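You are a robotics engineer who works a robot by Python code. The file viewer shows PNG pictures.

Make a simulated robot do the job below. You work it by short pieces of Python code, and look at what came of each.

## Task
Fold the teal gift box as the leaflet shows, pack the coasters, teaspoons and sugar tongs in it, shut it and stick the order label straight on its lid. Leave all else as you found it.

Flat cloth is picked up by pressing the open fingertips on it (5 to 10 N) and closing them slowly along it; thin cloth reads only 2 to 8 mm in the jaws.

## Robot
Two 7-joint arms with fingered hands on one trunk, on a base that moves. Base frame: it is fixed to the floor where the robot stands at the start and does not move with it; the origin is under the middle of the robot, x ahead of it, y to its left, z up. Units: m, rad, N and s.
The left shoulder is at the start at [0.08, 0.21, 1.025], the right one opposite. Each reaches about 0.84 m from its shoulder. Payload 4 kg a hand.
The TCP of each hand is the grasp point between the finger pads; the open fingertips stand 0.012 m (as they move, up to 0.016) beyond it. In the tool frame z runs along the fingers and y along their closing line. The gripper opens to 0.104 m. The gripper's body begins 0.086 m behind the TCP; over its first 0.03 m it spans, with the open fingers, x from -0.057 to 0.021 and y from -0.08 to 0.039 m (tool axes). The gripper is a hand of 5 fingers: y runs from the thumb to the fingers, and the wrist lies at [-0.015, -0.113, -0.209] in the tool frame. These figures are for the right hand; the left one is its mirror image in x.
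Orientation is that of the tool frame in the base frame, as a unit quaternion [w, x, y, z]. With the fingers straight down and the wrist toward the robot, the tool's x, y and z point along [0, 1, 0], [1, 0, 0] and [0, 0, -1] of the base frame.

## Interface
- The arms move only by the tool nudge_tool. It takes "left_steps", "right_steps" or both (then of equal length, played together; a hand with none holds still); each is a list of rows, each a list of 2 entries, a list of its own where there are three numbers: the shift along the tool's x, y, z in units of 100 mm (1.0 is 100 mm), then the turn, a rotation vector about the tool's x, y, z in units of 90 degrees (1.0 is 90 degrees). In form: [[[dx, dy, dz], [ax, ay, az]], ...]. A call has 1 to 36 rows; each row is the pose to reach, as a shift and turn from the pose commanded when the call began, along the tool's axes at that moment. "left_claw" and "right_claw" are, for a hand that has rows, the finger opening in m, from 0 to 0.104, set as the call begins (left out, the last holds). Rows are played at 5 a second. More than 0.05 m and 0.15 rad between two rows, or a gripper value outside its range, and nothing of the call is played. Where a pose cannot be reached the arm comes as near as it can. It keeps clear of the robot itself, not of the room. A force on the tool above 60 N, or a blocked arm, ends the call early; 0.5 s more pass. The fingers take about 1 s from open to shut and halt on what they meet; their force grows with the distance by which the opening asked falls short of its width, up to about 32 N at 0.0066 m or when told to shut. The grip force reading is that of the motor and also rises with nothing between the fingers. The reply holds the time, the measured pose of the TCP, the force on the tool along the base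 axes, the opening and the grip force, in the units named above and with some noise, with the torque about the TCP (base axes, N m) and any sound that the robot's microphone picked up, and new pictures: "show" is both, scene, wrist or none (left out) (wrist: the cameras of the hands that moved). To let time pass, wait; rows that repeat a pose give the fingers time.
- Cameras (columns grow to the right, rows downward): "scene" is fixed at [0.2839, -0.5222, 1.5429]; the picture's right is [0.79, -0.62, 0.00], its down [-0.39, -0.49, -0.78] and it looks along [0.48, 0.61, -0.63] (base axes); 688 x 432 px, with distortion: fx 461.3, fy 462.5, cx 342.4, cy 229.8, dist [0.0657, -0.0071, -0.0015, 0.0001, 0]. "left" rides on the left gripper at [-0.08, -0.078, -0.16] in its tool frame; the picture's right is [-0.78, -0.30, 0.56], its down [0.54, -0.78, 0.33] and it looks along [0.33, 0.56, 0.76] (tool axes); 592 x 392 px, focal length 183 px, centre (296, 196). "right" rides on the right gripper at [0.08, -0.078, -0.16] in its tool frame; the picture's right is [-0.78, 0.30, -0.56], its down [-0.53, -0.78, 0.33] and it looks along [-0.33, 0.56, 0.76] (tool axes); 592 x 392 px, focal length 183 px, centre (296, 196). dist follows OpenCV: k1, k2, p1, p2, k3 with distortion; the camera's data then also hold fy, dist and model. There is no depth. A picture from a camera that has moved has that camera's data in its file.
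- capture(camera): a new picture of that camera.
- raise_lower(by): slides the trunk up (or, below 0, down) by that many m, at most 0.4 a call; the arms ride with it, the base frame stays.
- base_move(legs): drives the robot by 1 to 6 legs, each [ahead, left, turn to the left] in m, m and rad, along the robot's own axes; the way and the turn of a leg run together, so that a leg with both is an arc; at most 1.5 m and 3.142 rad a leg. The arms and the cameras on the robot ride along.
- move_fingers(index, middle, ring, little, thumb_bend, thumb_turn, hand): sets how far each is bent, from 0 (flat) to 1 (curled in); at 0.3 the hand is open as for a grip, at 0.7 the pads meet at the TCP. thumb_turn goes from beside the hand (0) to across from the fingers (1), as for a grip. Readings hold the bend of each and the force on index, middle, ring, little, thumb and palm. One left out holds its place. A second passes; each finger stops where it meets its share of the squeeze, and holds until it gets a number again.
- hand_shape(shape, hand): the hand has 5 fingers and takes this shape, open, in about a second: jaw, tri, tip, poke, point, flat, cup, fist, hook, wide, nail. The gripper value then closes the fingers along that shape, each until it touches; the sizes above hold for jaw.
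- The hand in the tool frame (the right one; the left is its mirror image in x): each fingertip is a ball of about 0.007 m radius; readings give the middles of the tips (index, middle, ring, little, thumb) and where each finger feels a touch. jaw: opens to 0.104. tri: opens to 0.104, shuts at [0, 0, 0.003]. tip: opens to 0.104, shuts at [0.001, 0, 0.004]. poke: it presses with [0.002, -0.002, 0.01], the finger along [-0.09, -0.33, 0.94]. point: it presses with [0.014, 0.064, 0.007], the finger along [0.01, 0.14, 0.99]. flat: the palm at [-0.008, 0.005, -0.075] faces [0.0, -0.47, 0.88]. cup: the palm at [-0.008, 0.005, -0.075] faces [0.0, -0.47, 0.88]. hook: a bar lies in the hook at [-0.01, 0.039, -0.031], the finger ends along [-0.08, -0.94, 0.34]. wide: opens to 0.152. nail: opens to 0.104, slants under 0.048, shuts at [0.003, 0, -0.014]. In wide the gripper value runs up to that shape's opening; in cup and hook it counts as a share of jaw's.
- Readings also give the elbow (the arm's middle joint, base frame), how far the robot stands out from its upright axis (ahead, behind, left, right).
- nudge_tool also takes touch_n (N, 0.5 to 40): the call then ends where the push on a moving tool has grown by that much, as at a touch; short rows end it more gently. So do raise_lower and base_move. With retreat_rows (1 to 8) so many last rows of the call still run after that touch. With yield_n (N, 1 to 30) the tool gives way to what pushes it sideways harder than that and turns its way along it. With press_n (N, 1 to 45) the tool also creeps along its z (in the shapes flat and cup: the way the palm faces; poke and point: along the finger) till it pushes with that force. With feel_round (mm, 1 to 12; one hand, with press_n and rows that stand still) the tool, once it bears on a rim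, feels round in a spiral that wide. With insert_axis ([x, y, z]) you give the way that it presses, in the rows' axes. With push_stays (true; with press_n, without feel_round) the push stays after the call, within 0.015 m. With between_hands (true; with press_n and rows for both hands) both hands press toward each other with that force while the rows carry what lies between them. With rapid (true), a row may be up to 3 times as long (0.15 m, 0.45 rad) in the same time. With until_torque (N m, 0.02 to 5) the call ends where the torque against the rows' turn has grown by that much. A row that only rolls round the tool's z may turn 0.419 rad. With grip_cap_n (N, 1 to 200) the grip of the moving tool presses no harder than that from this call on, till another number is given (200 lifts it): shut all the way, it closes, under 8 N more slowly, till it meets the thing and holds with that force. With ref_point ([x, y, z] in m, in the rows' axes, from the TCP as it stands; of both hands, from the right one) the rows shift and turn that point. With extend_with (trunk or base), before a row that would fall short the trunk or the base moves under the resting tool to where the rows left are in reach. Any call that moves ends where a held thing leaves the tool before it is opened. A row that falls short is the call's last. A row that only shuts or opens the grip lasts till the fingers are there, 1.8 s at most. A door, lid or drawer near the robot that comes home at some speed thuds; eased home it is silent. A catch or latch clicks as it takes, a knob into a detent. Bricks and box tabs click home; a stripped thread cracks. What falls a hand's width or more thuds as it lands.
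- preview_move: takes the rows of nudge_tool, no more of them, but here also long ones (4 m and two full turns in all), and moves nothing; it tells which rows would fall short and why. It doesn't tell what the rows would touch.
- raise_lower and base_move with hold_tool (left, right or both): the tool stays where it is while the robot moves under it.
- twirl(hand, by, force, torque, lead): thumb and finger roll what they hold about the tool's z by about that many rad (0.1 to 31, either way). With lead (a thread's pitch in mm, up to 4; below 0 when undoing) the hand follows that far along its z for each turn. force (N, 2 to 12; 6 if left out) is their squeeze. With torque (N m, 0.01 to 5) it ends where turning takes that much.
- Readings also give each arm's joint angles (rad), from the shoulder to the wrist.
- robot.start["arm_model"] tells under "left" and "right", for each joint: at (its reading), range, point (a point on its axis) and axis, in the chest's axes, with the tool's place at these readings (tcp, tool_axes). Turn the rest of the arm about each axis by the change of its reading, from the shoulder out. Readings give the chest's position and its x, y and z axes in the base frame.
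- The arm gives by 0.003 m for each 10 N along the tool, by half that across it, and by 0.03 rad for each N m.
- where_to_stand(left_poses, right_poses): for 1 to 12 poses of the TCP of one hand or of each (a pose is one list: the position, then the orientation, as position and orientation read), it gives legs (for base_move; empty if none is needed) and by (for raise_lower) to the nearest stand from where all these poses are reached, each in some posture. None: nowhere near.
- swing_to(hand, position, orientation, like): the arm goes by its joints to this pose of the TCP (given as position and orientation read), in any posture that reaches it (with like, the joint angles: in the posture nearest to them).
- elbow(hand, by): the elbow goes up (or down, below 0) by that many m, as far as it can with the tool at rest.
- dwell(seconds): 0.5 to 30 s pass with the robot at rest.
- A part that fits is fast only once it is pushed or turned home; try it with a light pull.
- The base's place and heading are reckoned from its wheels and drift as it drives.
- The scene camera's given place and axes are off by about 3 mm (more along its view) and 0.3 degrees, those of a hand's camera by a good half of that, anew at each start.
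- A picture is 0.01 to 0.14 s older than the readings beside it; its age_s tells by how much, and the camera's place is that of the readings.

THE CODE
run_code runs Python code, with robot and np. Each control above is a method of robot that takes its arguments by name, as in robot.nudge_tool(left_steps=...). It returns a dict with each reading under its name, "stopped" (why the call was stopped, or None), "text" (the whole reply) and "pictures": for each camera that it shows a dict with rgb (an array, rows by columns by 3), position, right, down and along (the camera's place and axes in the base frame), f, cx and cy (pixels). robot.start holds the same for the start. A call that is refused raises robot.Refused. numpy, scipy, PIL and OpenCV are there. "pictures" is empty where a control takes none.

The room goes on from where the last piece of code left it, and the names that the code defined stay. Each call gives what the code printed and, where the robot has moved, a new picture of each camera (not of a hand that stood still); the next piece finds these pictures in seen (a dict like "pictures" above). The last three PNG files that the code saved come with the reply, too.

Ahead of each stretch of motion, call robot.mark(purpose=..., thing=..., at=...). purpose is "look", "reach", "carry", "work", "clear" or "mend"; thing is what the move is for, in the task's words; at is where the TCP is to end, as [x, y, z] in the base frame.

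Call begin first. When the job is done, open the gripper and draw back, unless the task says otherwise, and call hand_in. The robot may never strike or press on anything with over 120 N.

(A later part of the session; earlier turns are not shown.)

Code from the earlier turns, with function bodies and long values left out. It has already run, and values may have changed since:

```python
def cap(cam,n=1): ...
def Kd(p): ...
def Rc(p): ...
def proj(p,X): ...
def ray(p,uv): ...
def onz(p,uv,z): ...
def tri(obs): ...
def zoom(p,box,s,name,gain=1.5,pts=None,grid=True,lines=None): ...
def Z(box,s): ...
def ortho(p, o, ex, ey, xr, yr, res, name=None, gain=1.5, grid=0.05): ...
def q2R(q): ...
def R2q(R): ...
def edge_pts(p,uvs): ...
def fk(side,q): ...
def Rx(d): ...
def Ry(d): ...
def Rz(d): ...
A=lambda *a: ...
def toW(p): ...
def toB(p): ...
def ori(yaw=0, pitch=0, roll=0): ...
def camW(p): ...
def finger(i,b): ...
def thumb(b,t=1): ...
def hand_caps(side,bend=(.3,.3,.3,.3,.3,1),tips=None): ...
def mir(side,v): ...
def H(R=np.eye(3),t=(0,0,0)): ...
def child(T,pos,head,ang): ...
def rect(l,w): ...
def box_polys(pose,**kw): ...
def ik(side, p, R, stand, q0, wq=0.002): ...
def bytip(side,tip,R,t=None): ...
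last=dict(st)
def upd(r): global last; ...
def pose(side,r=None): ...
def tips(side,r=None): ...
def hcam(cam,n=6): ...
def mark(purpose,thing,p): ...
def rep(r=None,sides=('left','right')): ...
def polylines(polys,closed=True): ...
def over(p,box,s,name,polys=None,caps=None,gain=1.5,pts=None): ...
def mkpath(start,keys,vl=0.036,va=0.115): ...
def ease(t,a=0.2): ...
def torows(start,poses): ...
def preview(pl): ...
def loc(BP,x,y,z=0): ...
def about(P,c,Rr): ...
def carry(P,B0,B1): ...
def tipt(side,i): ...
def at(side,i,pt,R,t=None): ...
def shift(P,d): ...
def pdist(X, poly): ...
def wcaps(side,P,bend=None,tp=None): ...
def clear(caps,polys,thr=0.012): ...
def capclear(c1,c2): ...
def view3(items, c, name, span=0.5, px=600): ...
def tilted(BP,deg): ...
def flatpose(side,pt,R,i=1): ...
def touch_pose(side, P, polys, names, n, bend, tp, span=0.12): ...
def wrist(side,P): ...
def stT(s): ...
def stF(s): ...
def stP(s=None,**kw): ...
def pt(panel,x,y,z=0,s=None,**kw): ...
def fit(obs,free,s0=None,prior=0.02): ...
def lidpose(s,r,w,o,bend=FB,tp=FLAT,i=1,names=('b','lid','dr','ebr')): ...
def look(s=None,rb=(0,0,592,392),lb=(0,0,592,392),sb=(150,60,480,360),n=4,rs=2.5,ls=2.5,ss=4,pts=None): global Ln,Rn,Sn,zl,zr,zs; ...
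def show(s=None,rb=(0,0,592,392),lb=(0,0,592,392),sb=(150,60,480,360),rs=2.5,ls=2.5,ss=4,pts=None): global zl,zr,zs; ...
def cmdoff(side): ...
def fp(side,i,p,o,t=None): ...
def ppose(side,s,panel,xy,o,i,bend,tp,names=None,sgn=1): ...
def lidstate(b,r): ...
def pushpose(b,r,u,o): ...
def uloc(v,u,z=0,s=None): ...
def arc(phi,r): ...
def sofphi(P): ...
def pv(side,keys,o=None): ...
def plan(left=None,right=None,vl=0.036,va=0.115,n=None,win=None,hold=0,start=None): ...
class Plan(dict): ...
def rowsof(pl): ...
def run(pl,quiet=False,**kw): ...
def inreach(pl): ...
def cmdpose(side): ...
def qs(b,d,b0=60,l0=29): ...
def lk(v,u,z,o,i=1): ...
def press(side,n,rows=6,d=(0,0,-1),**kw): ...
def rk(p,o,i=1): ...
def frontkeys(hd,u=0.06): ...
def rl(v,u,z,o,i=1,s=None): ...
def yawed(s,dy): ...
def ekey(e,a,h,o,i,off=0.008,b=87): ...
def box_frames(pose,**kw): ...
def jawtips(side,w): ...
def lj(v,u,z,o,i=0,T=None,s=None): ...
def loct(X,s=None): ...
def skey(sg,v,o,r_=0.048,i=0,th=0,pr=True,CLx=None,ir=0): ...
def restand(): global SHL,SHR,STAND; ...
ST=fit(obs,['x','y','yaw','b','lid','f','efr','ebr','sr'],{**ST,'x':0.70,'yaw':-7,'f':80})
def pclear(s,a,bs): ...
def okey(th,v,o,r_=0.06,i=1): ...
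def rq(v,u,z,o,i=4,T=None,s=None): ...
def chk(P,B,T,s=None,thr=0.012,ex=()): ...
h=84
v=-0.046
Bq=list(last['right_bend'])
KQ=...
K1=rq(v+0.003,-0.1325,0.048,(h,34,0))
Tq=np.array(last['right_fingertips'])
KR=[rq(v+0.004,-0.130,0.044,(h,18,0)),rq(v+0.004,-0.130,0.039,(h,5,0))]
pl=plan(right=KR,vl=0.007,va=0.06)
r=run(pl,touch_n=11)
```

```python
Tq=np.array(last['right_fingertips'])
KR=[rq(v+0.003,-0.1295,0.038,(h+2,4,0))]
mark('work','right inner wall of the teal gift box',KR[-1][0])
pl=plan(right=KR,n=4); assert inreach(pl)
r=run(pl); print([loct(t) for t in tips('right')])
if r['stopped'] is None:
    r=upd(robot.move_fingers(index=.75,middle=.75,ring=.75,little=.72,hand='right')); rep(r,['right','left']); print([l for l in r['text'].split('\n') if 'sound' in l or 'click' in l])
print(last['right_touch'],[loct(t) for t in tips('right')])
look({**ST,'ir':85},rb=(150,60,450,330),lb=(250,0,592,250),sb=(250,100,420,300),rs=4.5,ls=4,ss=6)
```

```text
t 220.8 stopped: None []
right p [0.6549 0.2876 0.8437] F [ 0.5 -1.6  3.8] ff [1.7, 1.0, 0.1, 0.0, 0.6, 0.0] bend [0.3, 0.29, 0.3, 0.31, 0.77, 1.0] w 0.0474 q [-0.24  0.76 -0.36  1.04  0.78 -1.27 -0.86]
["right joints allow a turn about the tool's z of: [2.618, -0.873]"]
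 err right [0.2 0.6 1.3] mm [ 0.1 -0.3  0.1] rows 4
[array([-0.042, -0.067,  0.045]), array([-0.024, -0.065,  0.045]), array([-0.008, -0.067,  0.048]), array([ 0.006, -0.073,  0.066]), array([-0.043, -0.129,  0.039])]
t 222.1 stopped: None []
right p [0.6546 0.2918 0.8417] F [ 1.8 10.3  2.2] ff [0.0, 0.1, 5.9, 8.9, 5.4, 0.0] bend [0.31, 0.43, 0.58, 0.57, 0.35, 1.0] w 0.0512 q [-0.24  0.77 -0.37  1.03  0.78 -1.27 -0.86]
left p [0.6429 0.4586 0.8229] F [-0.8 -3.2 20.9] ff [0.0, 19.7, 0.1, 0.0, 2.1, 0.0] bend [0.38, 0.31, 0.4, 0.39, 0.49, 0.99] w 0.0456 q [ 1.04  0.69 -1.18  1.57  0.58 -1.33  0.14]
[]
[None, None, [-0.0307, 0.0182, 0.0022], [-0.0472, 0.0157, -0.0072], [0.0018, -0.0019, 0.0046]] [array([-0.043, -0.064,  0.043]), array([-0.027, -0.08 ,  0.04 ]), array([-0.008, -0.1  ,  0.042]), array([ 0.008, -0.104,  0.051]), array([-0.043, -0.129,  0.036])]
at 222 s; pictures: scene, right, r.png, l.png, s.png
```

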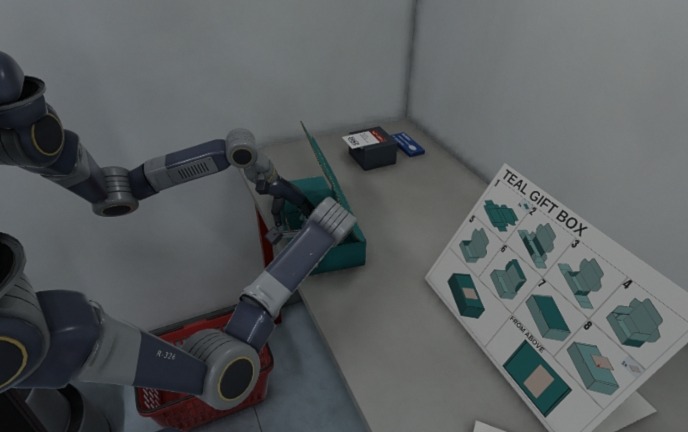

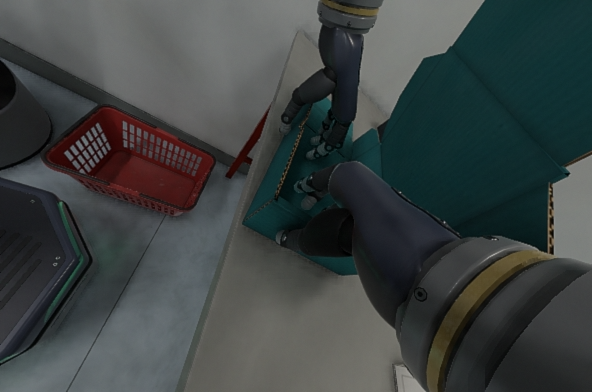

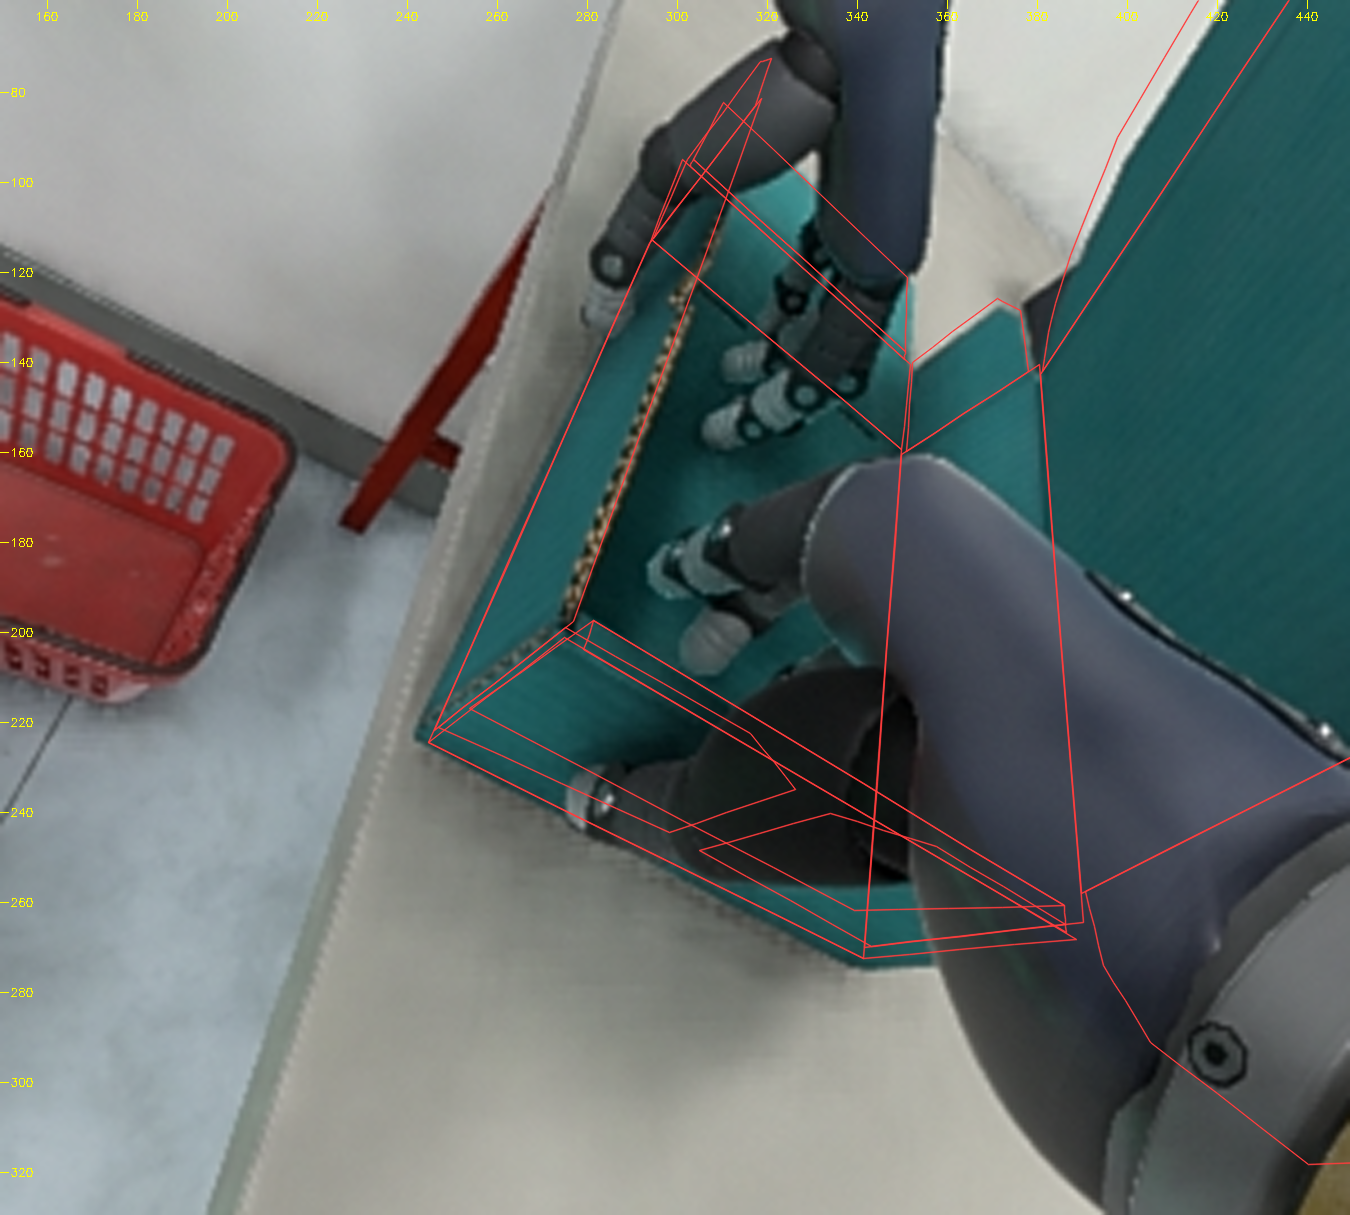

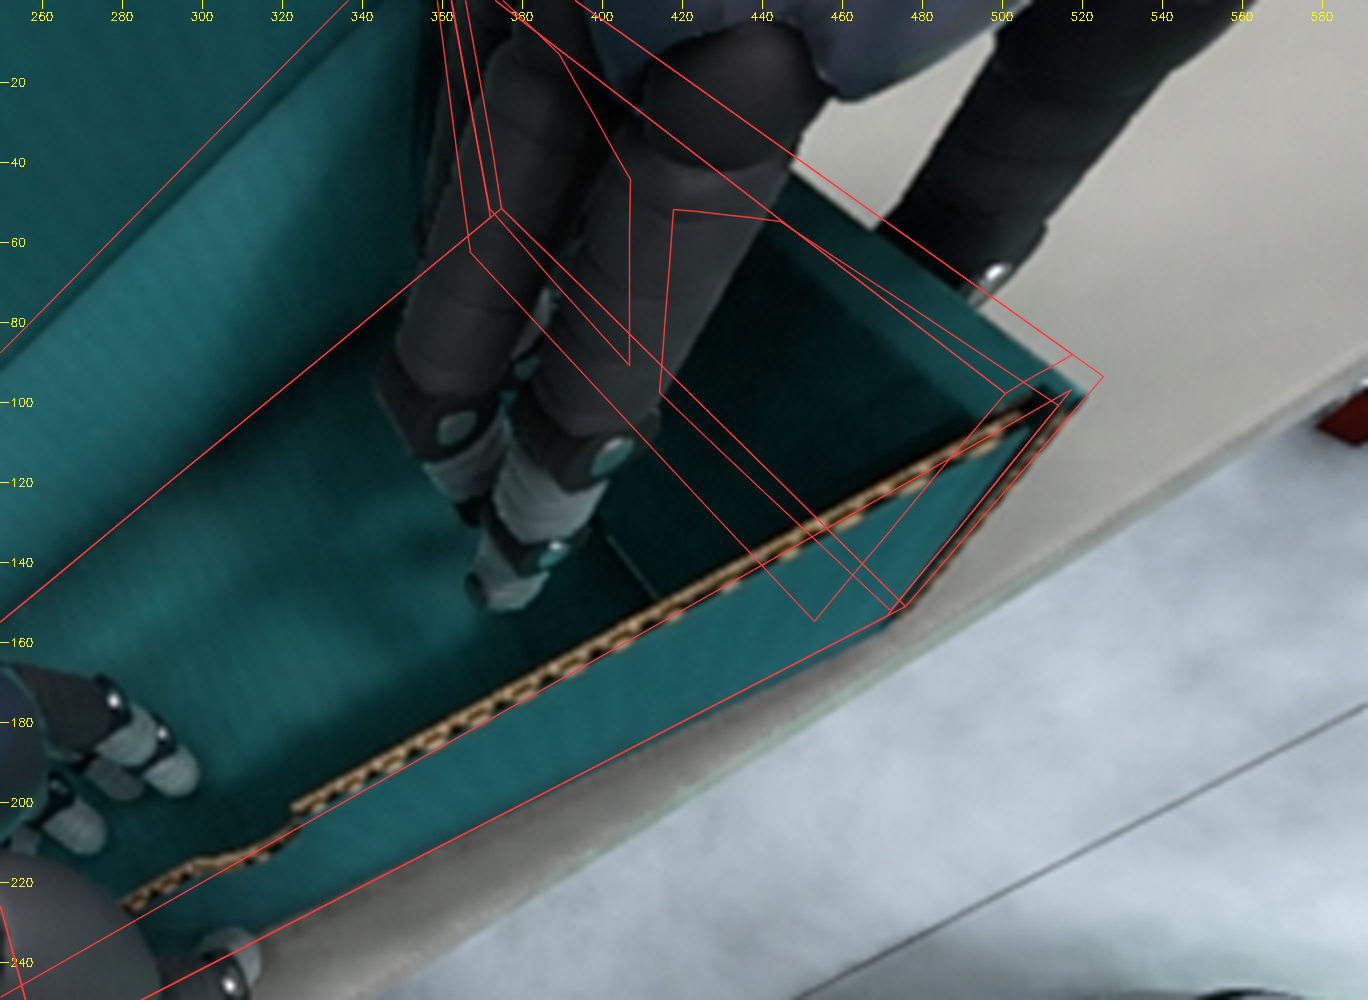

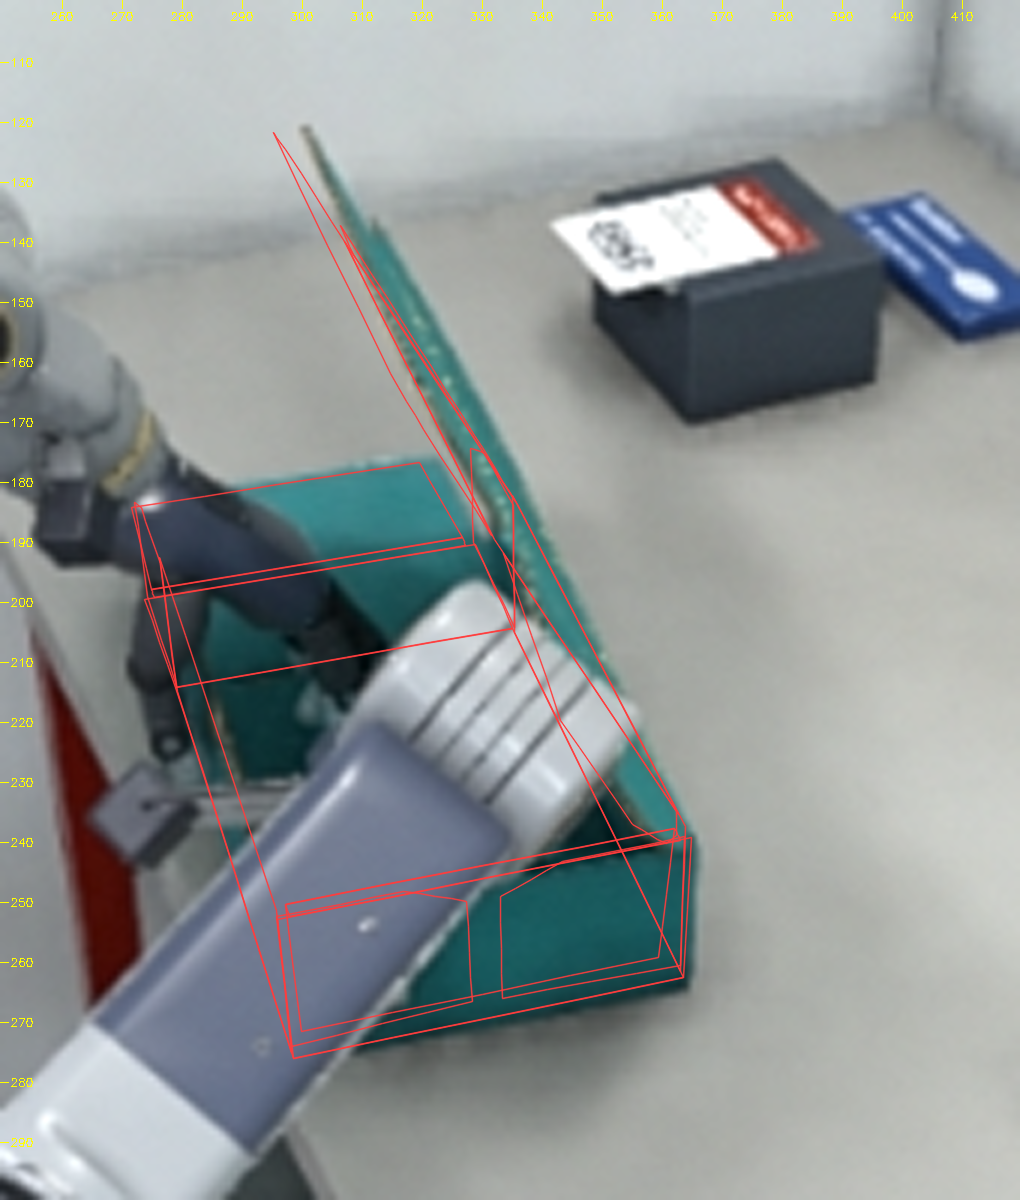

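```python
def rt(v,u,z,o,s=None):
    s=s or ST; return (uloc(v,u,z,s),ori(o[0]+s['yaw'],o[1],o[2]))
def snd(r): print('sounds:',[l for l in r['text'].split('\n') if 'sound' in l or 'click' in l or 'heard' in l])
print(loct(pose('right')[0]))
P1=rt(-0.036,-0.109,0.021,(87,3,0)); T3,B3=jawtips('right',0.03)
print([loct(P1[0]+P1[1]@t) for t in T3],chk(P1,B3,T3,{**ST,'ir':67},0.012))
mark('work','right inner wall of the teal gift box',P1[0])
pl=plan(right=[P1],n=4,start={'right':cmdpose('right')}); assert inreach(pl)
r=run(pl,right_claw=0.032); snd(r); print([loct(t) for t in tips('right')],last['right_touch'])
```

```text
[-0.04  -0.121  0.041]
[array([-0.041, -0.087,  0.018]), array([-0.024, -0.087,  0.018]), array([-0.008, -0.087,  0.022]), array([ 0.007, -0.088,  0.036]), array([-0.037, -0.132,  0.017])] {'f1/ir': -3, 'f0/ir': -2, 'f2/ir': -1, 'th/orr': 1, 'th/sr': 1, 'f3/ir': 3, 'flange/dr': 5, 'th/efr': 6, 'th/ir': 8, 'th/table': 10, 'f1/floor': 10, 'f0/floor': 10, 'f1/table': 11, 'th/floor': 11, 'f0/table': 11}
t 223.5 stopped: None []
right p [0.6598 0.298  0.8273] F [ -3.3 -10.8  11.5] ff [1.6, 6.4, 1.8, 0.0, 18.9, 0.1] bend [0.57, 0.57, 0.57, 0.59, 0.71, 1.0] w 0.0175 q [-0.27  0.8  -0.36  0.92  0.79 -1.23 -0.9 ]
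["right joints allow a turn about the tool's z of: [2.443, -0.698]"]
 err right [-0.4 -4.9  6.1] mm [0.1 0.4 0.2] rows 4
sounds: []
[array([-0.04 , -0.089,  0.026]), array([-0.023, -0.09 ,  0.025]), array([-0.008, -0.091,  0.028]), array([ 0.008, -0.092,  0.04 ]), array([-0.038, -0.124,  0.023])] [[0.006, 0.0196, 0.0045], [-0.011, 0.02, 0.005], [-0.0263, 0.019, 0.002], None, [0.0009, -0.0076, 0.0043]]
at 223 s; pictures: scene, right
```

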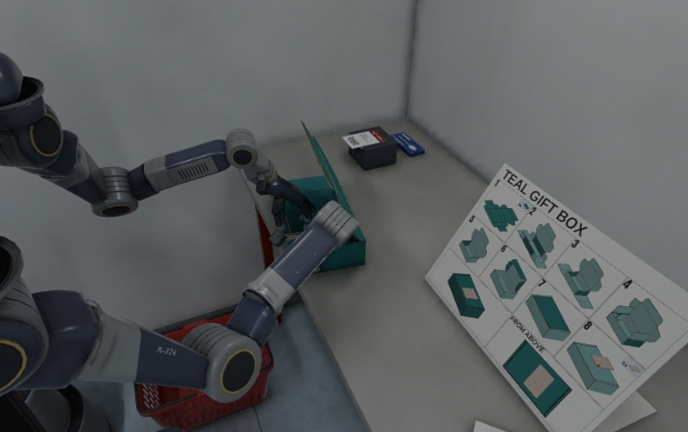

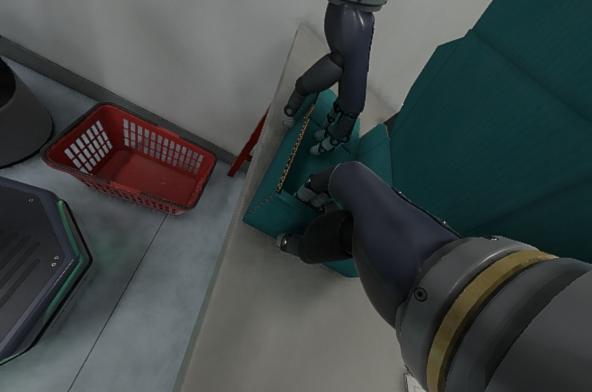

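```python
rep(last,['left'])
look({**ST,'ir':68},rb=(150,60,450,330),lb=(250,0,592,250),sb=(250,100,420,300),rs=4.5,ls=4,ss=6)
```

```text
t 223.5 stopped: None []
left p [0.6432 0.4587 0.8229] F [-0.9  1.8 19. ] ff [0.0, 18.9, 0.1, 0.1, 1.3, 0.0] bend [0.38, 0.3, 0.4, 0.39, 0.67, 1.0] w 0.0444 q [ 1.04  0.69 -1.18  1.56  0.58 -1.32  0.14]
["right joints allow a turn about the tool's z of: [2.443, -0.698]"]
at 223 s; pictures: r.png, l.png, s.png
```

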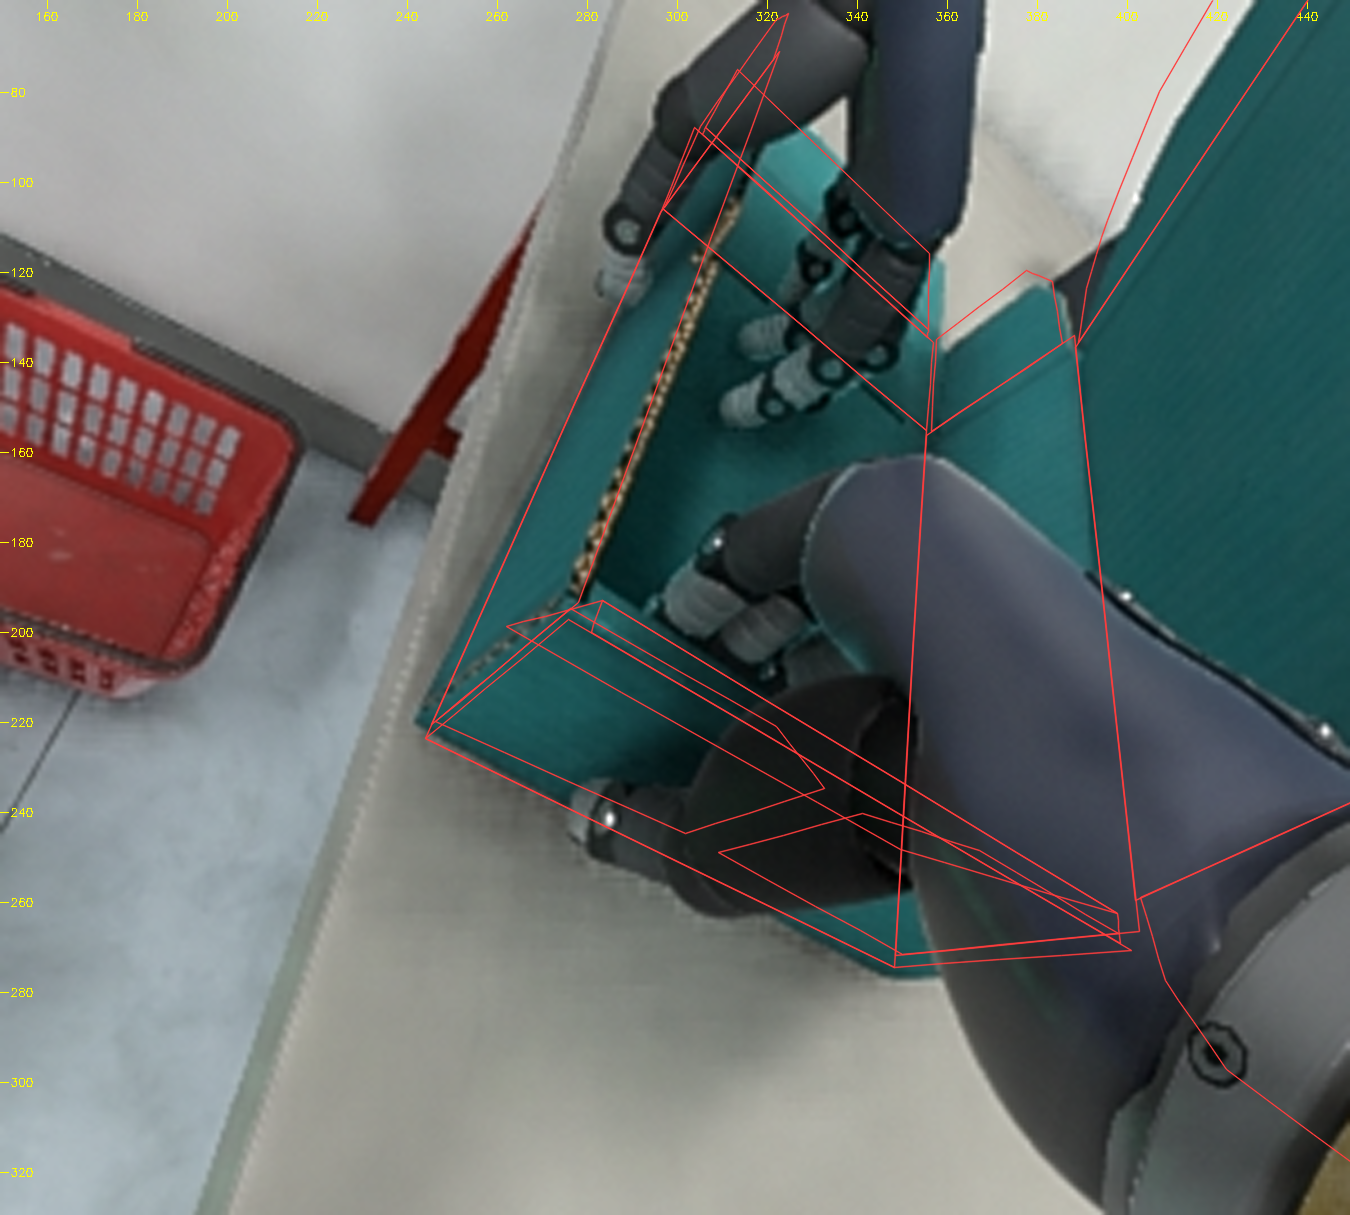

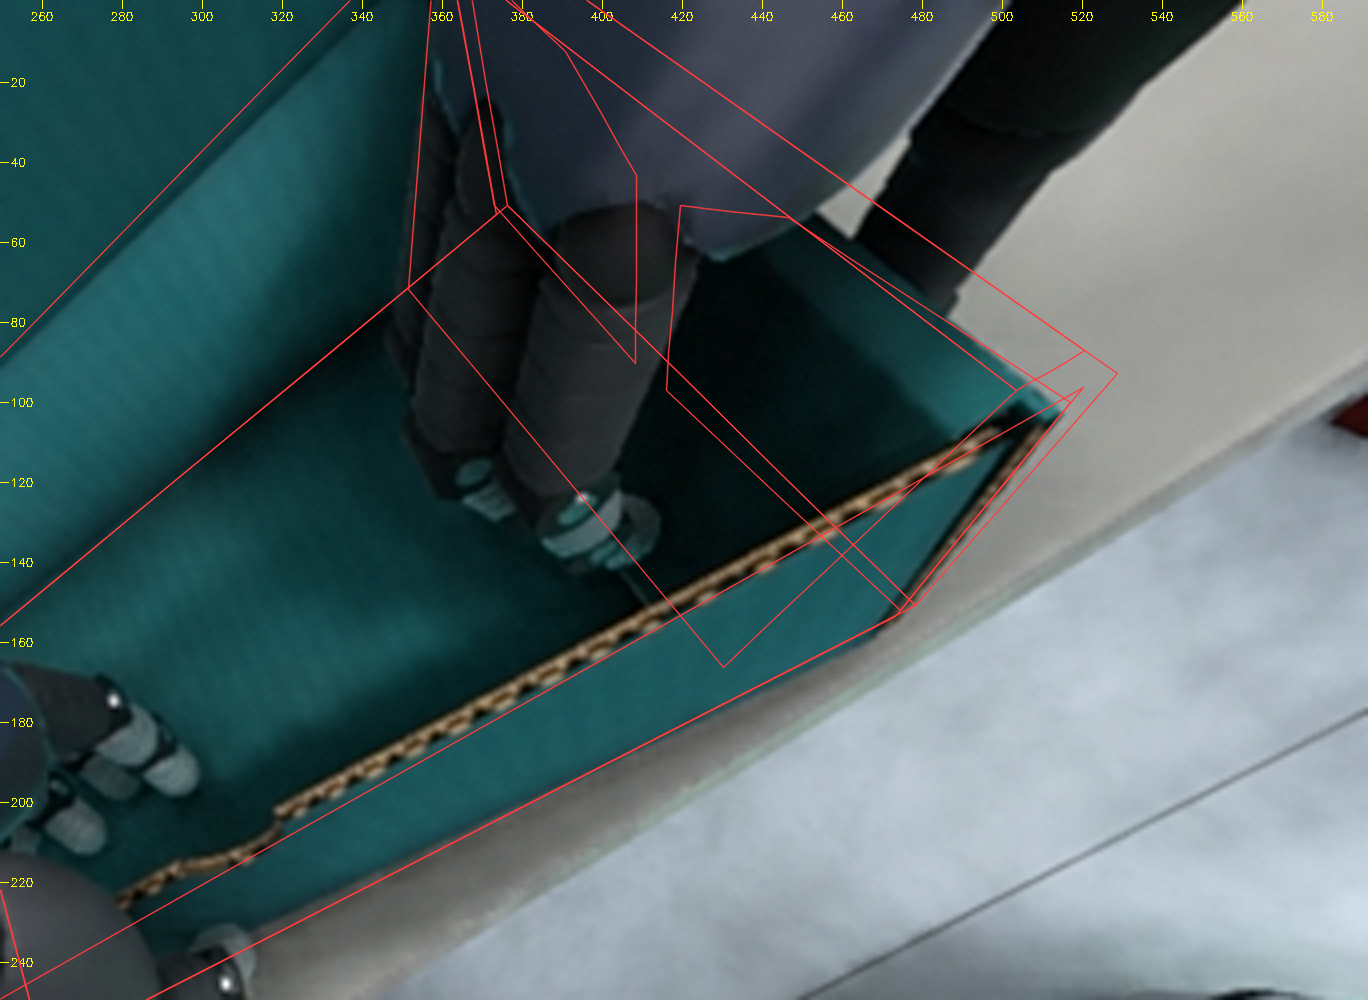

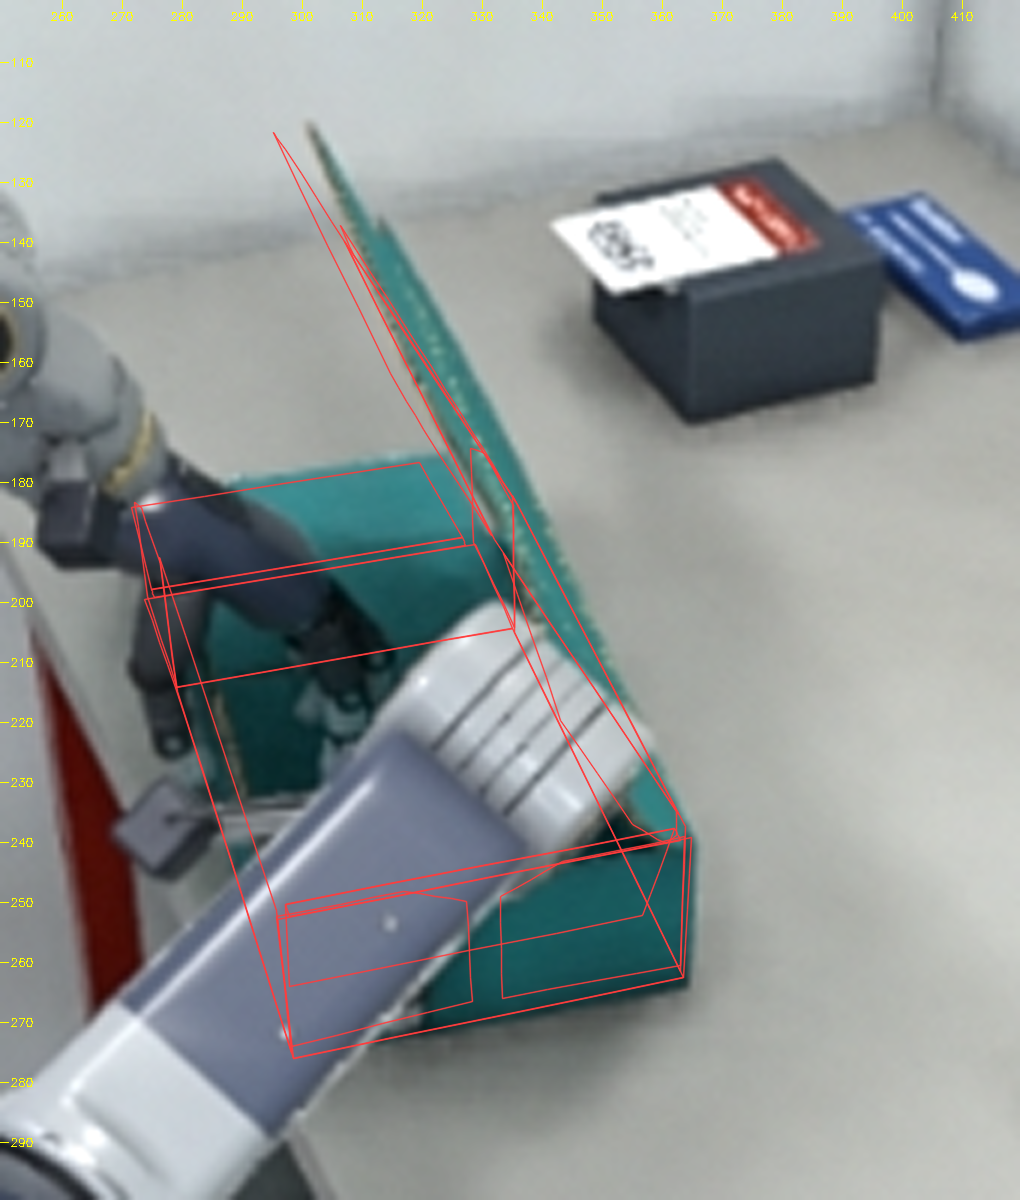

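```python
print(loct(pose('right')[0]))
P2=rt(-0.036,-0.116,0.028,(87,3,0))
mark('work','right inner wall of the teal gift box',P2[0])
pl=plan(right=[P2],n=3,hold=3,start={'right':P1}); assert inreach(pl)
r=run(pl,right_claw=0.0); snd(r); print([loct(t) for t in tips('right')],last['right_touch'],last['right_grip_force']); rep(r,['left'])
look({**ST,'ir':85},rb=(150,60,450,330),lb=(250,0,592,250),sb=(250,100,420,300),rs=4.5,ls=4,ss=6)
```

```text
[-0.036 -0.114  0.027]
t 225.6 stopped: None []
right p [0.6591 0.2944 0.828 ] F [ 0.3 -3.2 -0.6] ff [8.6, 11.5, 4.4, 0.0, 27.6, 0.2] bend [0.58, 0.57, 0.58, 0.59, 0.72, 1.0] w 0.0154 q [-0.26  0.79 -0.36  0.94  0.8  -1.25 -0.9 ]
["right joints allow a turn about the tool's z of: [2.618, -0.698]"]
 err right [-0.3 -1.5 -0.2] mm [0.4 1.  0.4] rows 6
sounds: []
[array([-0.04 , -0.093,  0.027]), array([-0.024, -0.094,  0.026]), array([-0.008, -0.095,  0.029]), array([ 0.008, -0.096,  0.041]), array([-0.037, -0.124,  0.023])] [[0.0046, 0.0192, 0.0041], [-0.0111, 0.0199, 0.0051], [-0.0276, 0.0187, 0.0007], None, [0.0005, -0.0032, 0.0041]] 31.8
t 225.6 stopped: None []
left p [0.6437 0.46   0.8227] F [-1.9  0.9 21.2] ff [0.0, 20.2, 0.0, 0.1, 1.8, 0.1] bend [0.38, 0.3, 0.4, 0.39, 0.67, 1.0] w 0.0444 q [ 1.05  0.68 -1.18  1.57  0.57 -1.33  0.14]
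["right joints allow a turn about the tool's z of: [2.618, -0.698]"]
at 226 s; pictures: scene, right, r.png, l.png, s.png
```

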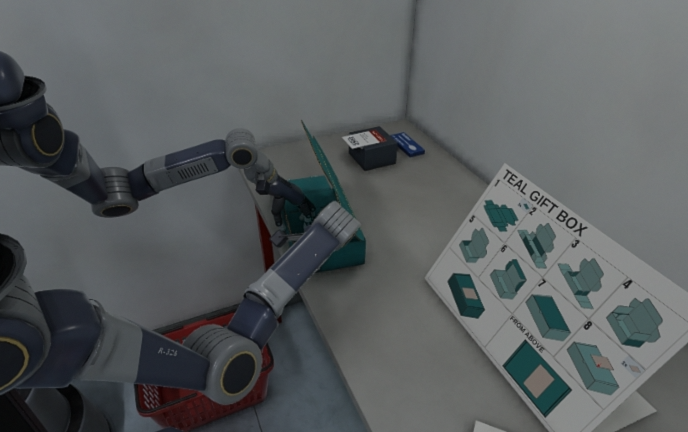

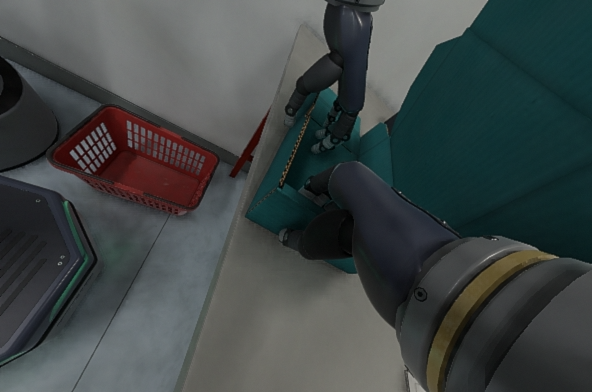

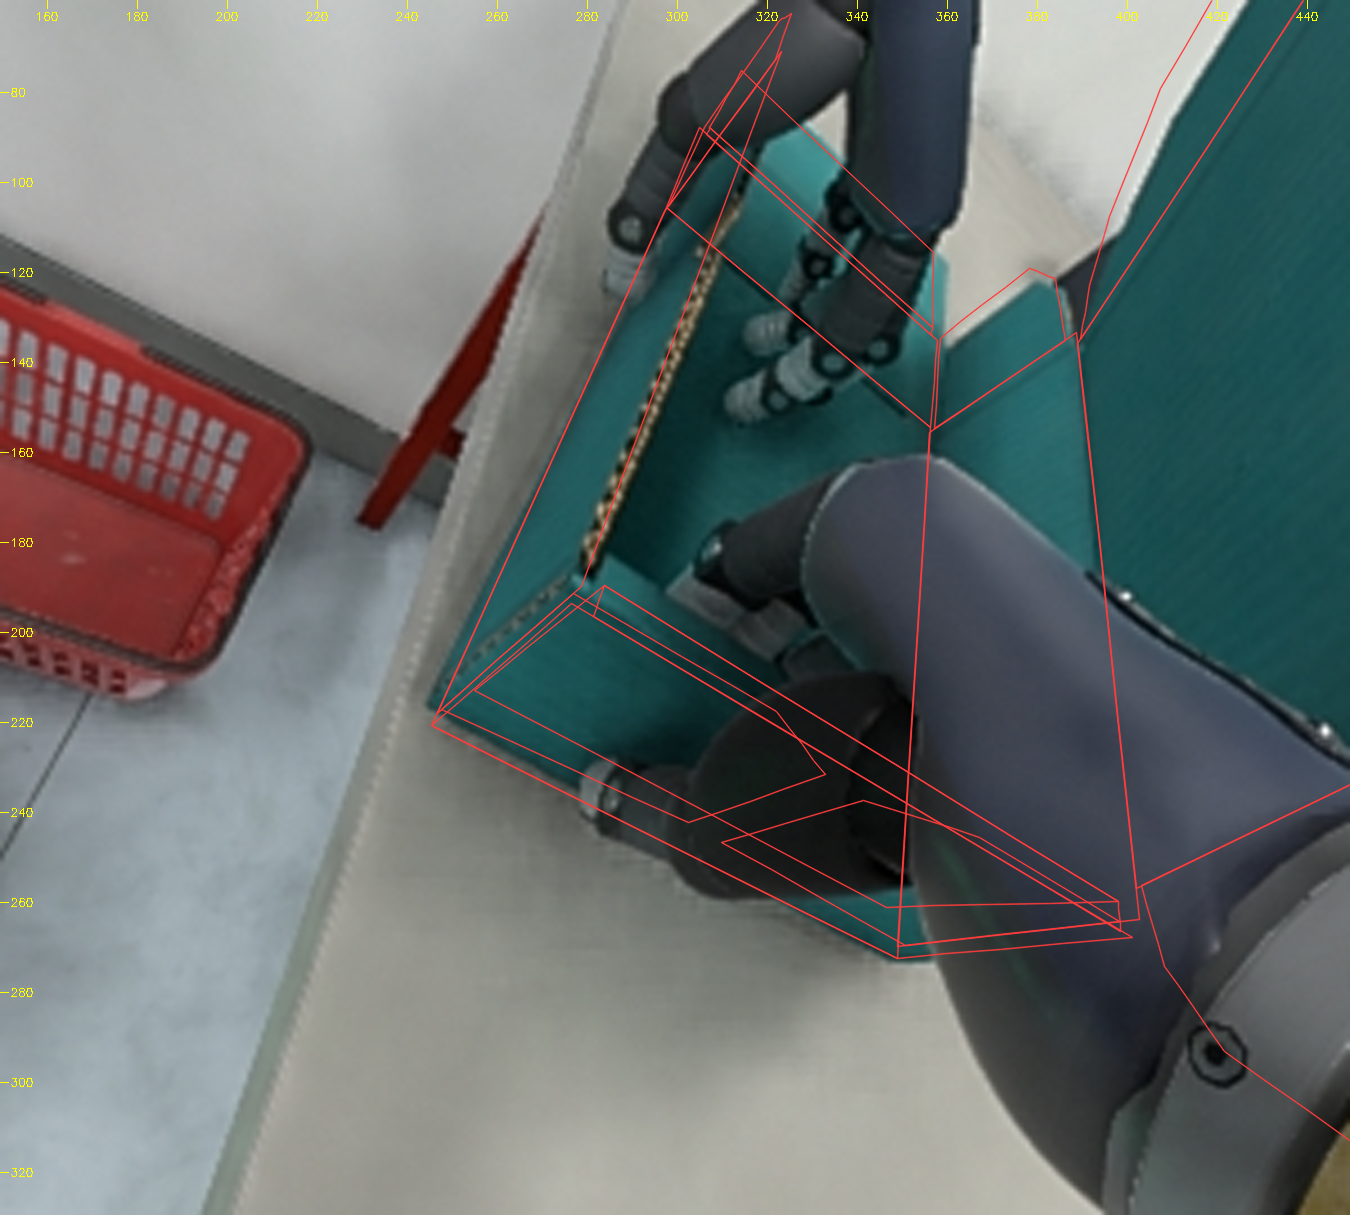

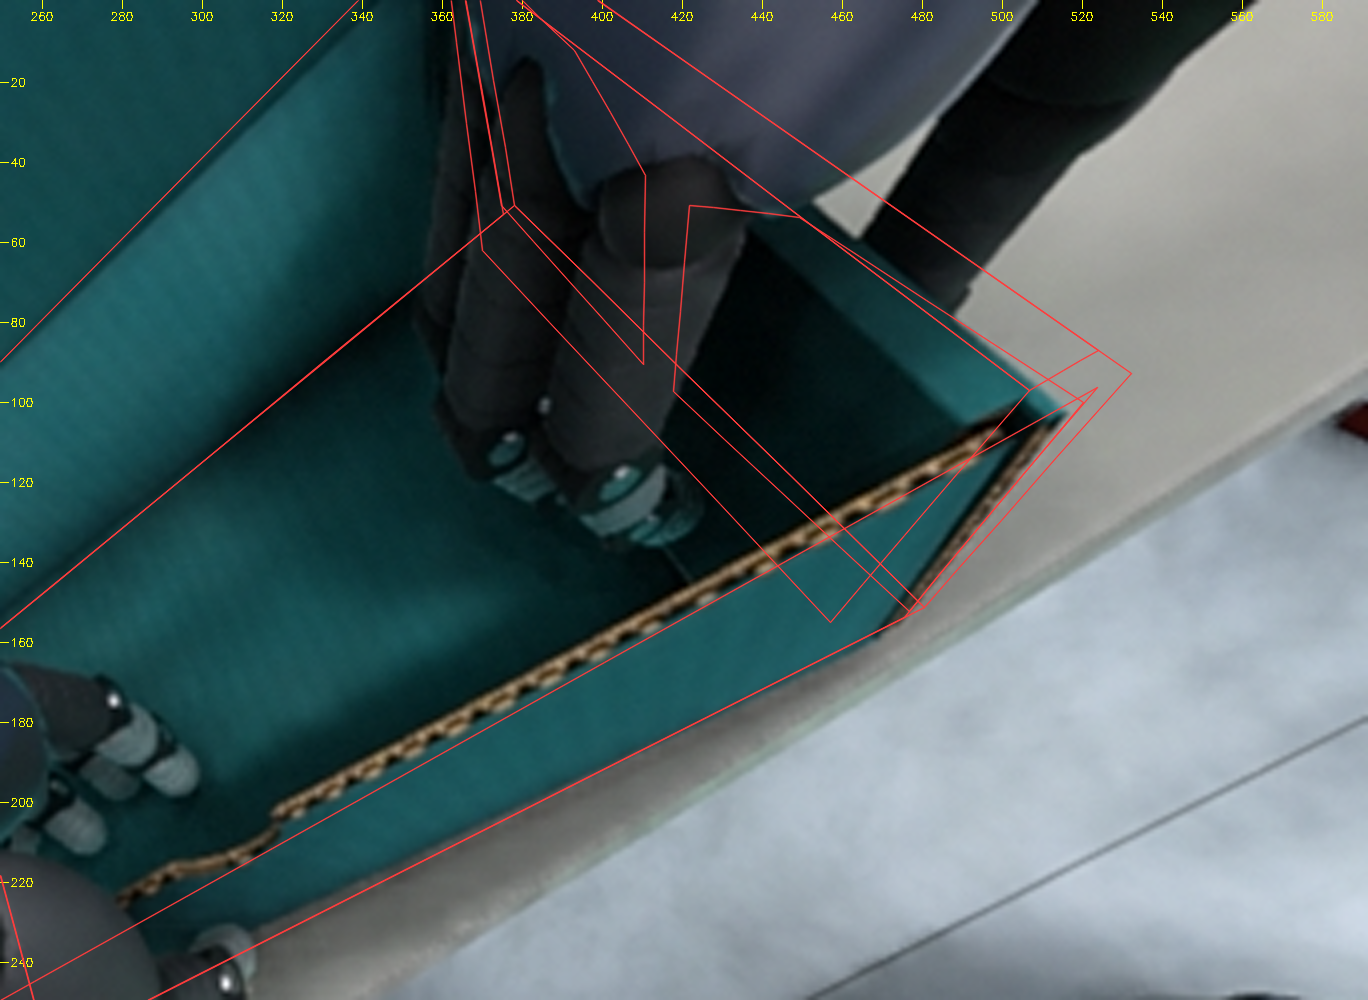

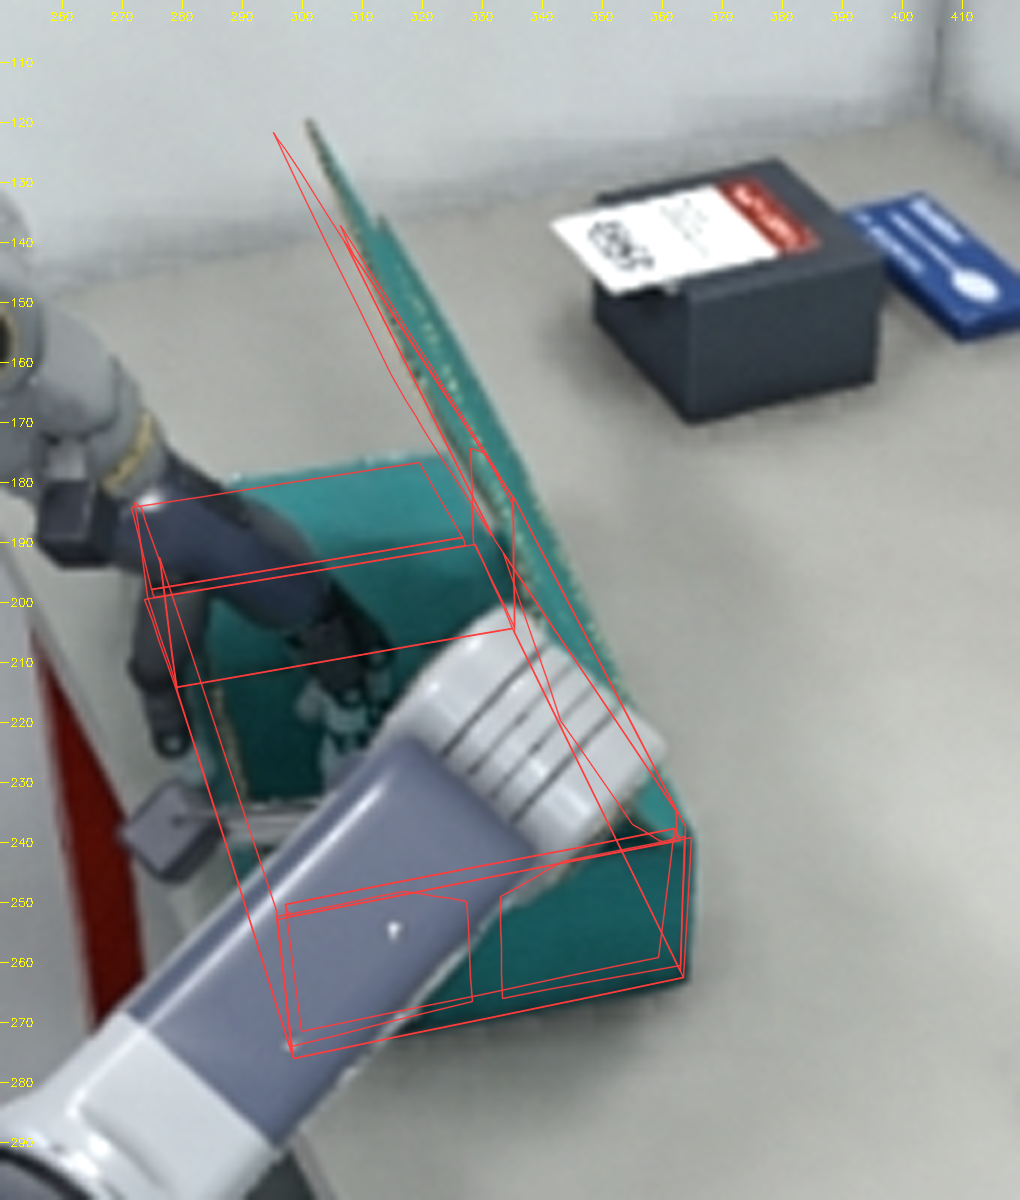

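```python
Ln=hcam('left',24); Rn=hcam('right',12)
def gam(c,box,s,fn,g=0.5,gain=1.0,pol=None,pts=None):
    c2=dict(c); im=np.asarray(c['rgb'],float)/255; c2['rgb']=np.clip((im*gain)**g*255,0,255); over(c2,box,s,fn,pol,gain=1.0,pts=pts)
gam(Ln,(340,30,540,180),7,'l.png',0.55,3.0); gam(Rn,(235,160,345,260),12,'r.png',0.6,2.0)
print(r['text'])
```

```text
time: 225.6
left_position: [0.7379, 0.2855, 0.8227]
left_orientation: [-0.064, 0.81, 0.581, -0.042]
left_ft_force: [-1.6, 1.3, 21.2]
left_mean force: [-1.46, -0.35, 20.97]
left_still pressing with: 20
left_moment: [-0.23, -1.21, -0.06]
left_grip_width: 0.0444
left_grip_force: 11.8
left_shape: fingers
left_bend: [0.38, 0.3, 0.4, 0.39, 0.67, 1.0]
left_finger forces: [0.0, 20.2, 0.0, 0.1, 1.8, 0.1]
left_fingertips: [[-0.0086, 0.0481, 0.003], [0.0109, 0.0601, 0.0038], [0.0285, 0.0471, -0.0002], [0.0429, 0.0479, -0.0152], [-0.0023, -0.0109, 0.0016]]
left_touch: [-, [0.0095, 0.0618, 0.0099], -, -, [-0.0042, -0.0041, 0.001]]
left_joint angles: [1.049, 0.684, -1.185, 1.573, 0.574, -1.326, 0.138]
left_elbow: [0.4148, 0.4637, 0.9593]
right_position: [0.7116, 0.1212, 0.828]
right_orientation: [-0.003, 0.209, 0.977, 0.029]
right_ft_force: [-0.5, -3.2, -0.6]
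right_mean force: [0.71, -0.42, 0.05]
right_moment: [-0.04, -0.04, 0.23]
right_grip_width: 0.0154
right_grip_force: 31.8
right_shape: jaw
right_bend: [0.58, 0.57, 0.58, 0.59, 0.72, 1.0]
right_finger forces: [8.6, 11.5, 4.4, 0.0, 27.6, 0.2]
right_fingertips: [[0.0048, 0.0243, 0.0025], [-0.0114, 0.0242, 0.0033], [-0.0267, 0.0239, -0.0001], [-0.0433, 0.0239, -0.013], [0.0006, -0.007, 0.0041]]
right_touch: [[0.0046, 0.0192, 0.0041], [-0.0111, 0.0199, 0.0051], [-0.0276, 0.0187, 0.0007], -, [0.0005, -0.0032, 0.0041]]
right_joint angles: [-0.262, 0.794, -0.36, 0.941, 0.799, -1.248, -0.897]
right_elbow: [0.3983, -0.0947, 0.9741]
right joints allow a turn about the tool's z of: [2.618, -0.698]
trunk travel left (down, up): [-0.572, 0.268]
robot x, y, heading: [0.1718, 0.1343, -0.25]
stands out: [0.597, 0.27, 0.448, 0.289]
chest position: [0.1705, 0.1348, 1.197]
chest axes: [[0.969, -0.2472, -0.0007], [0.2472, 0.969, 0.0003], [0.0006, -0.0005, 1.0]]
at 226 s; pictures: l.png, r.png
```

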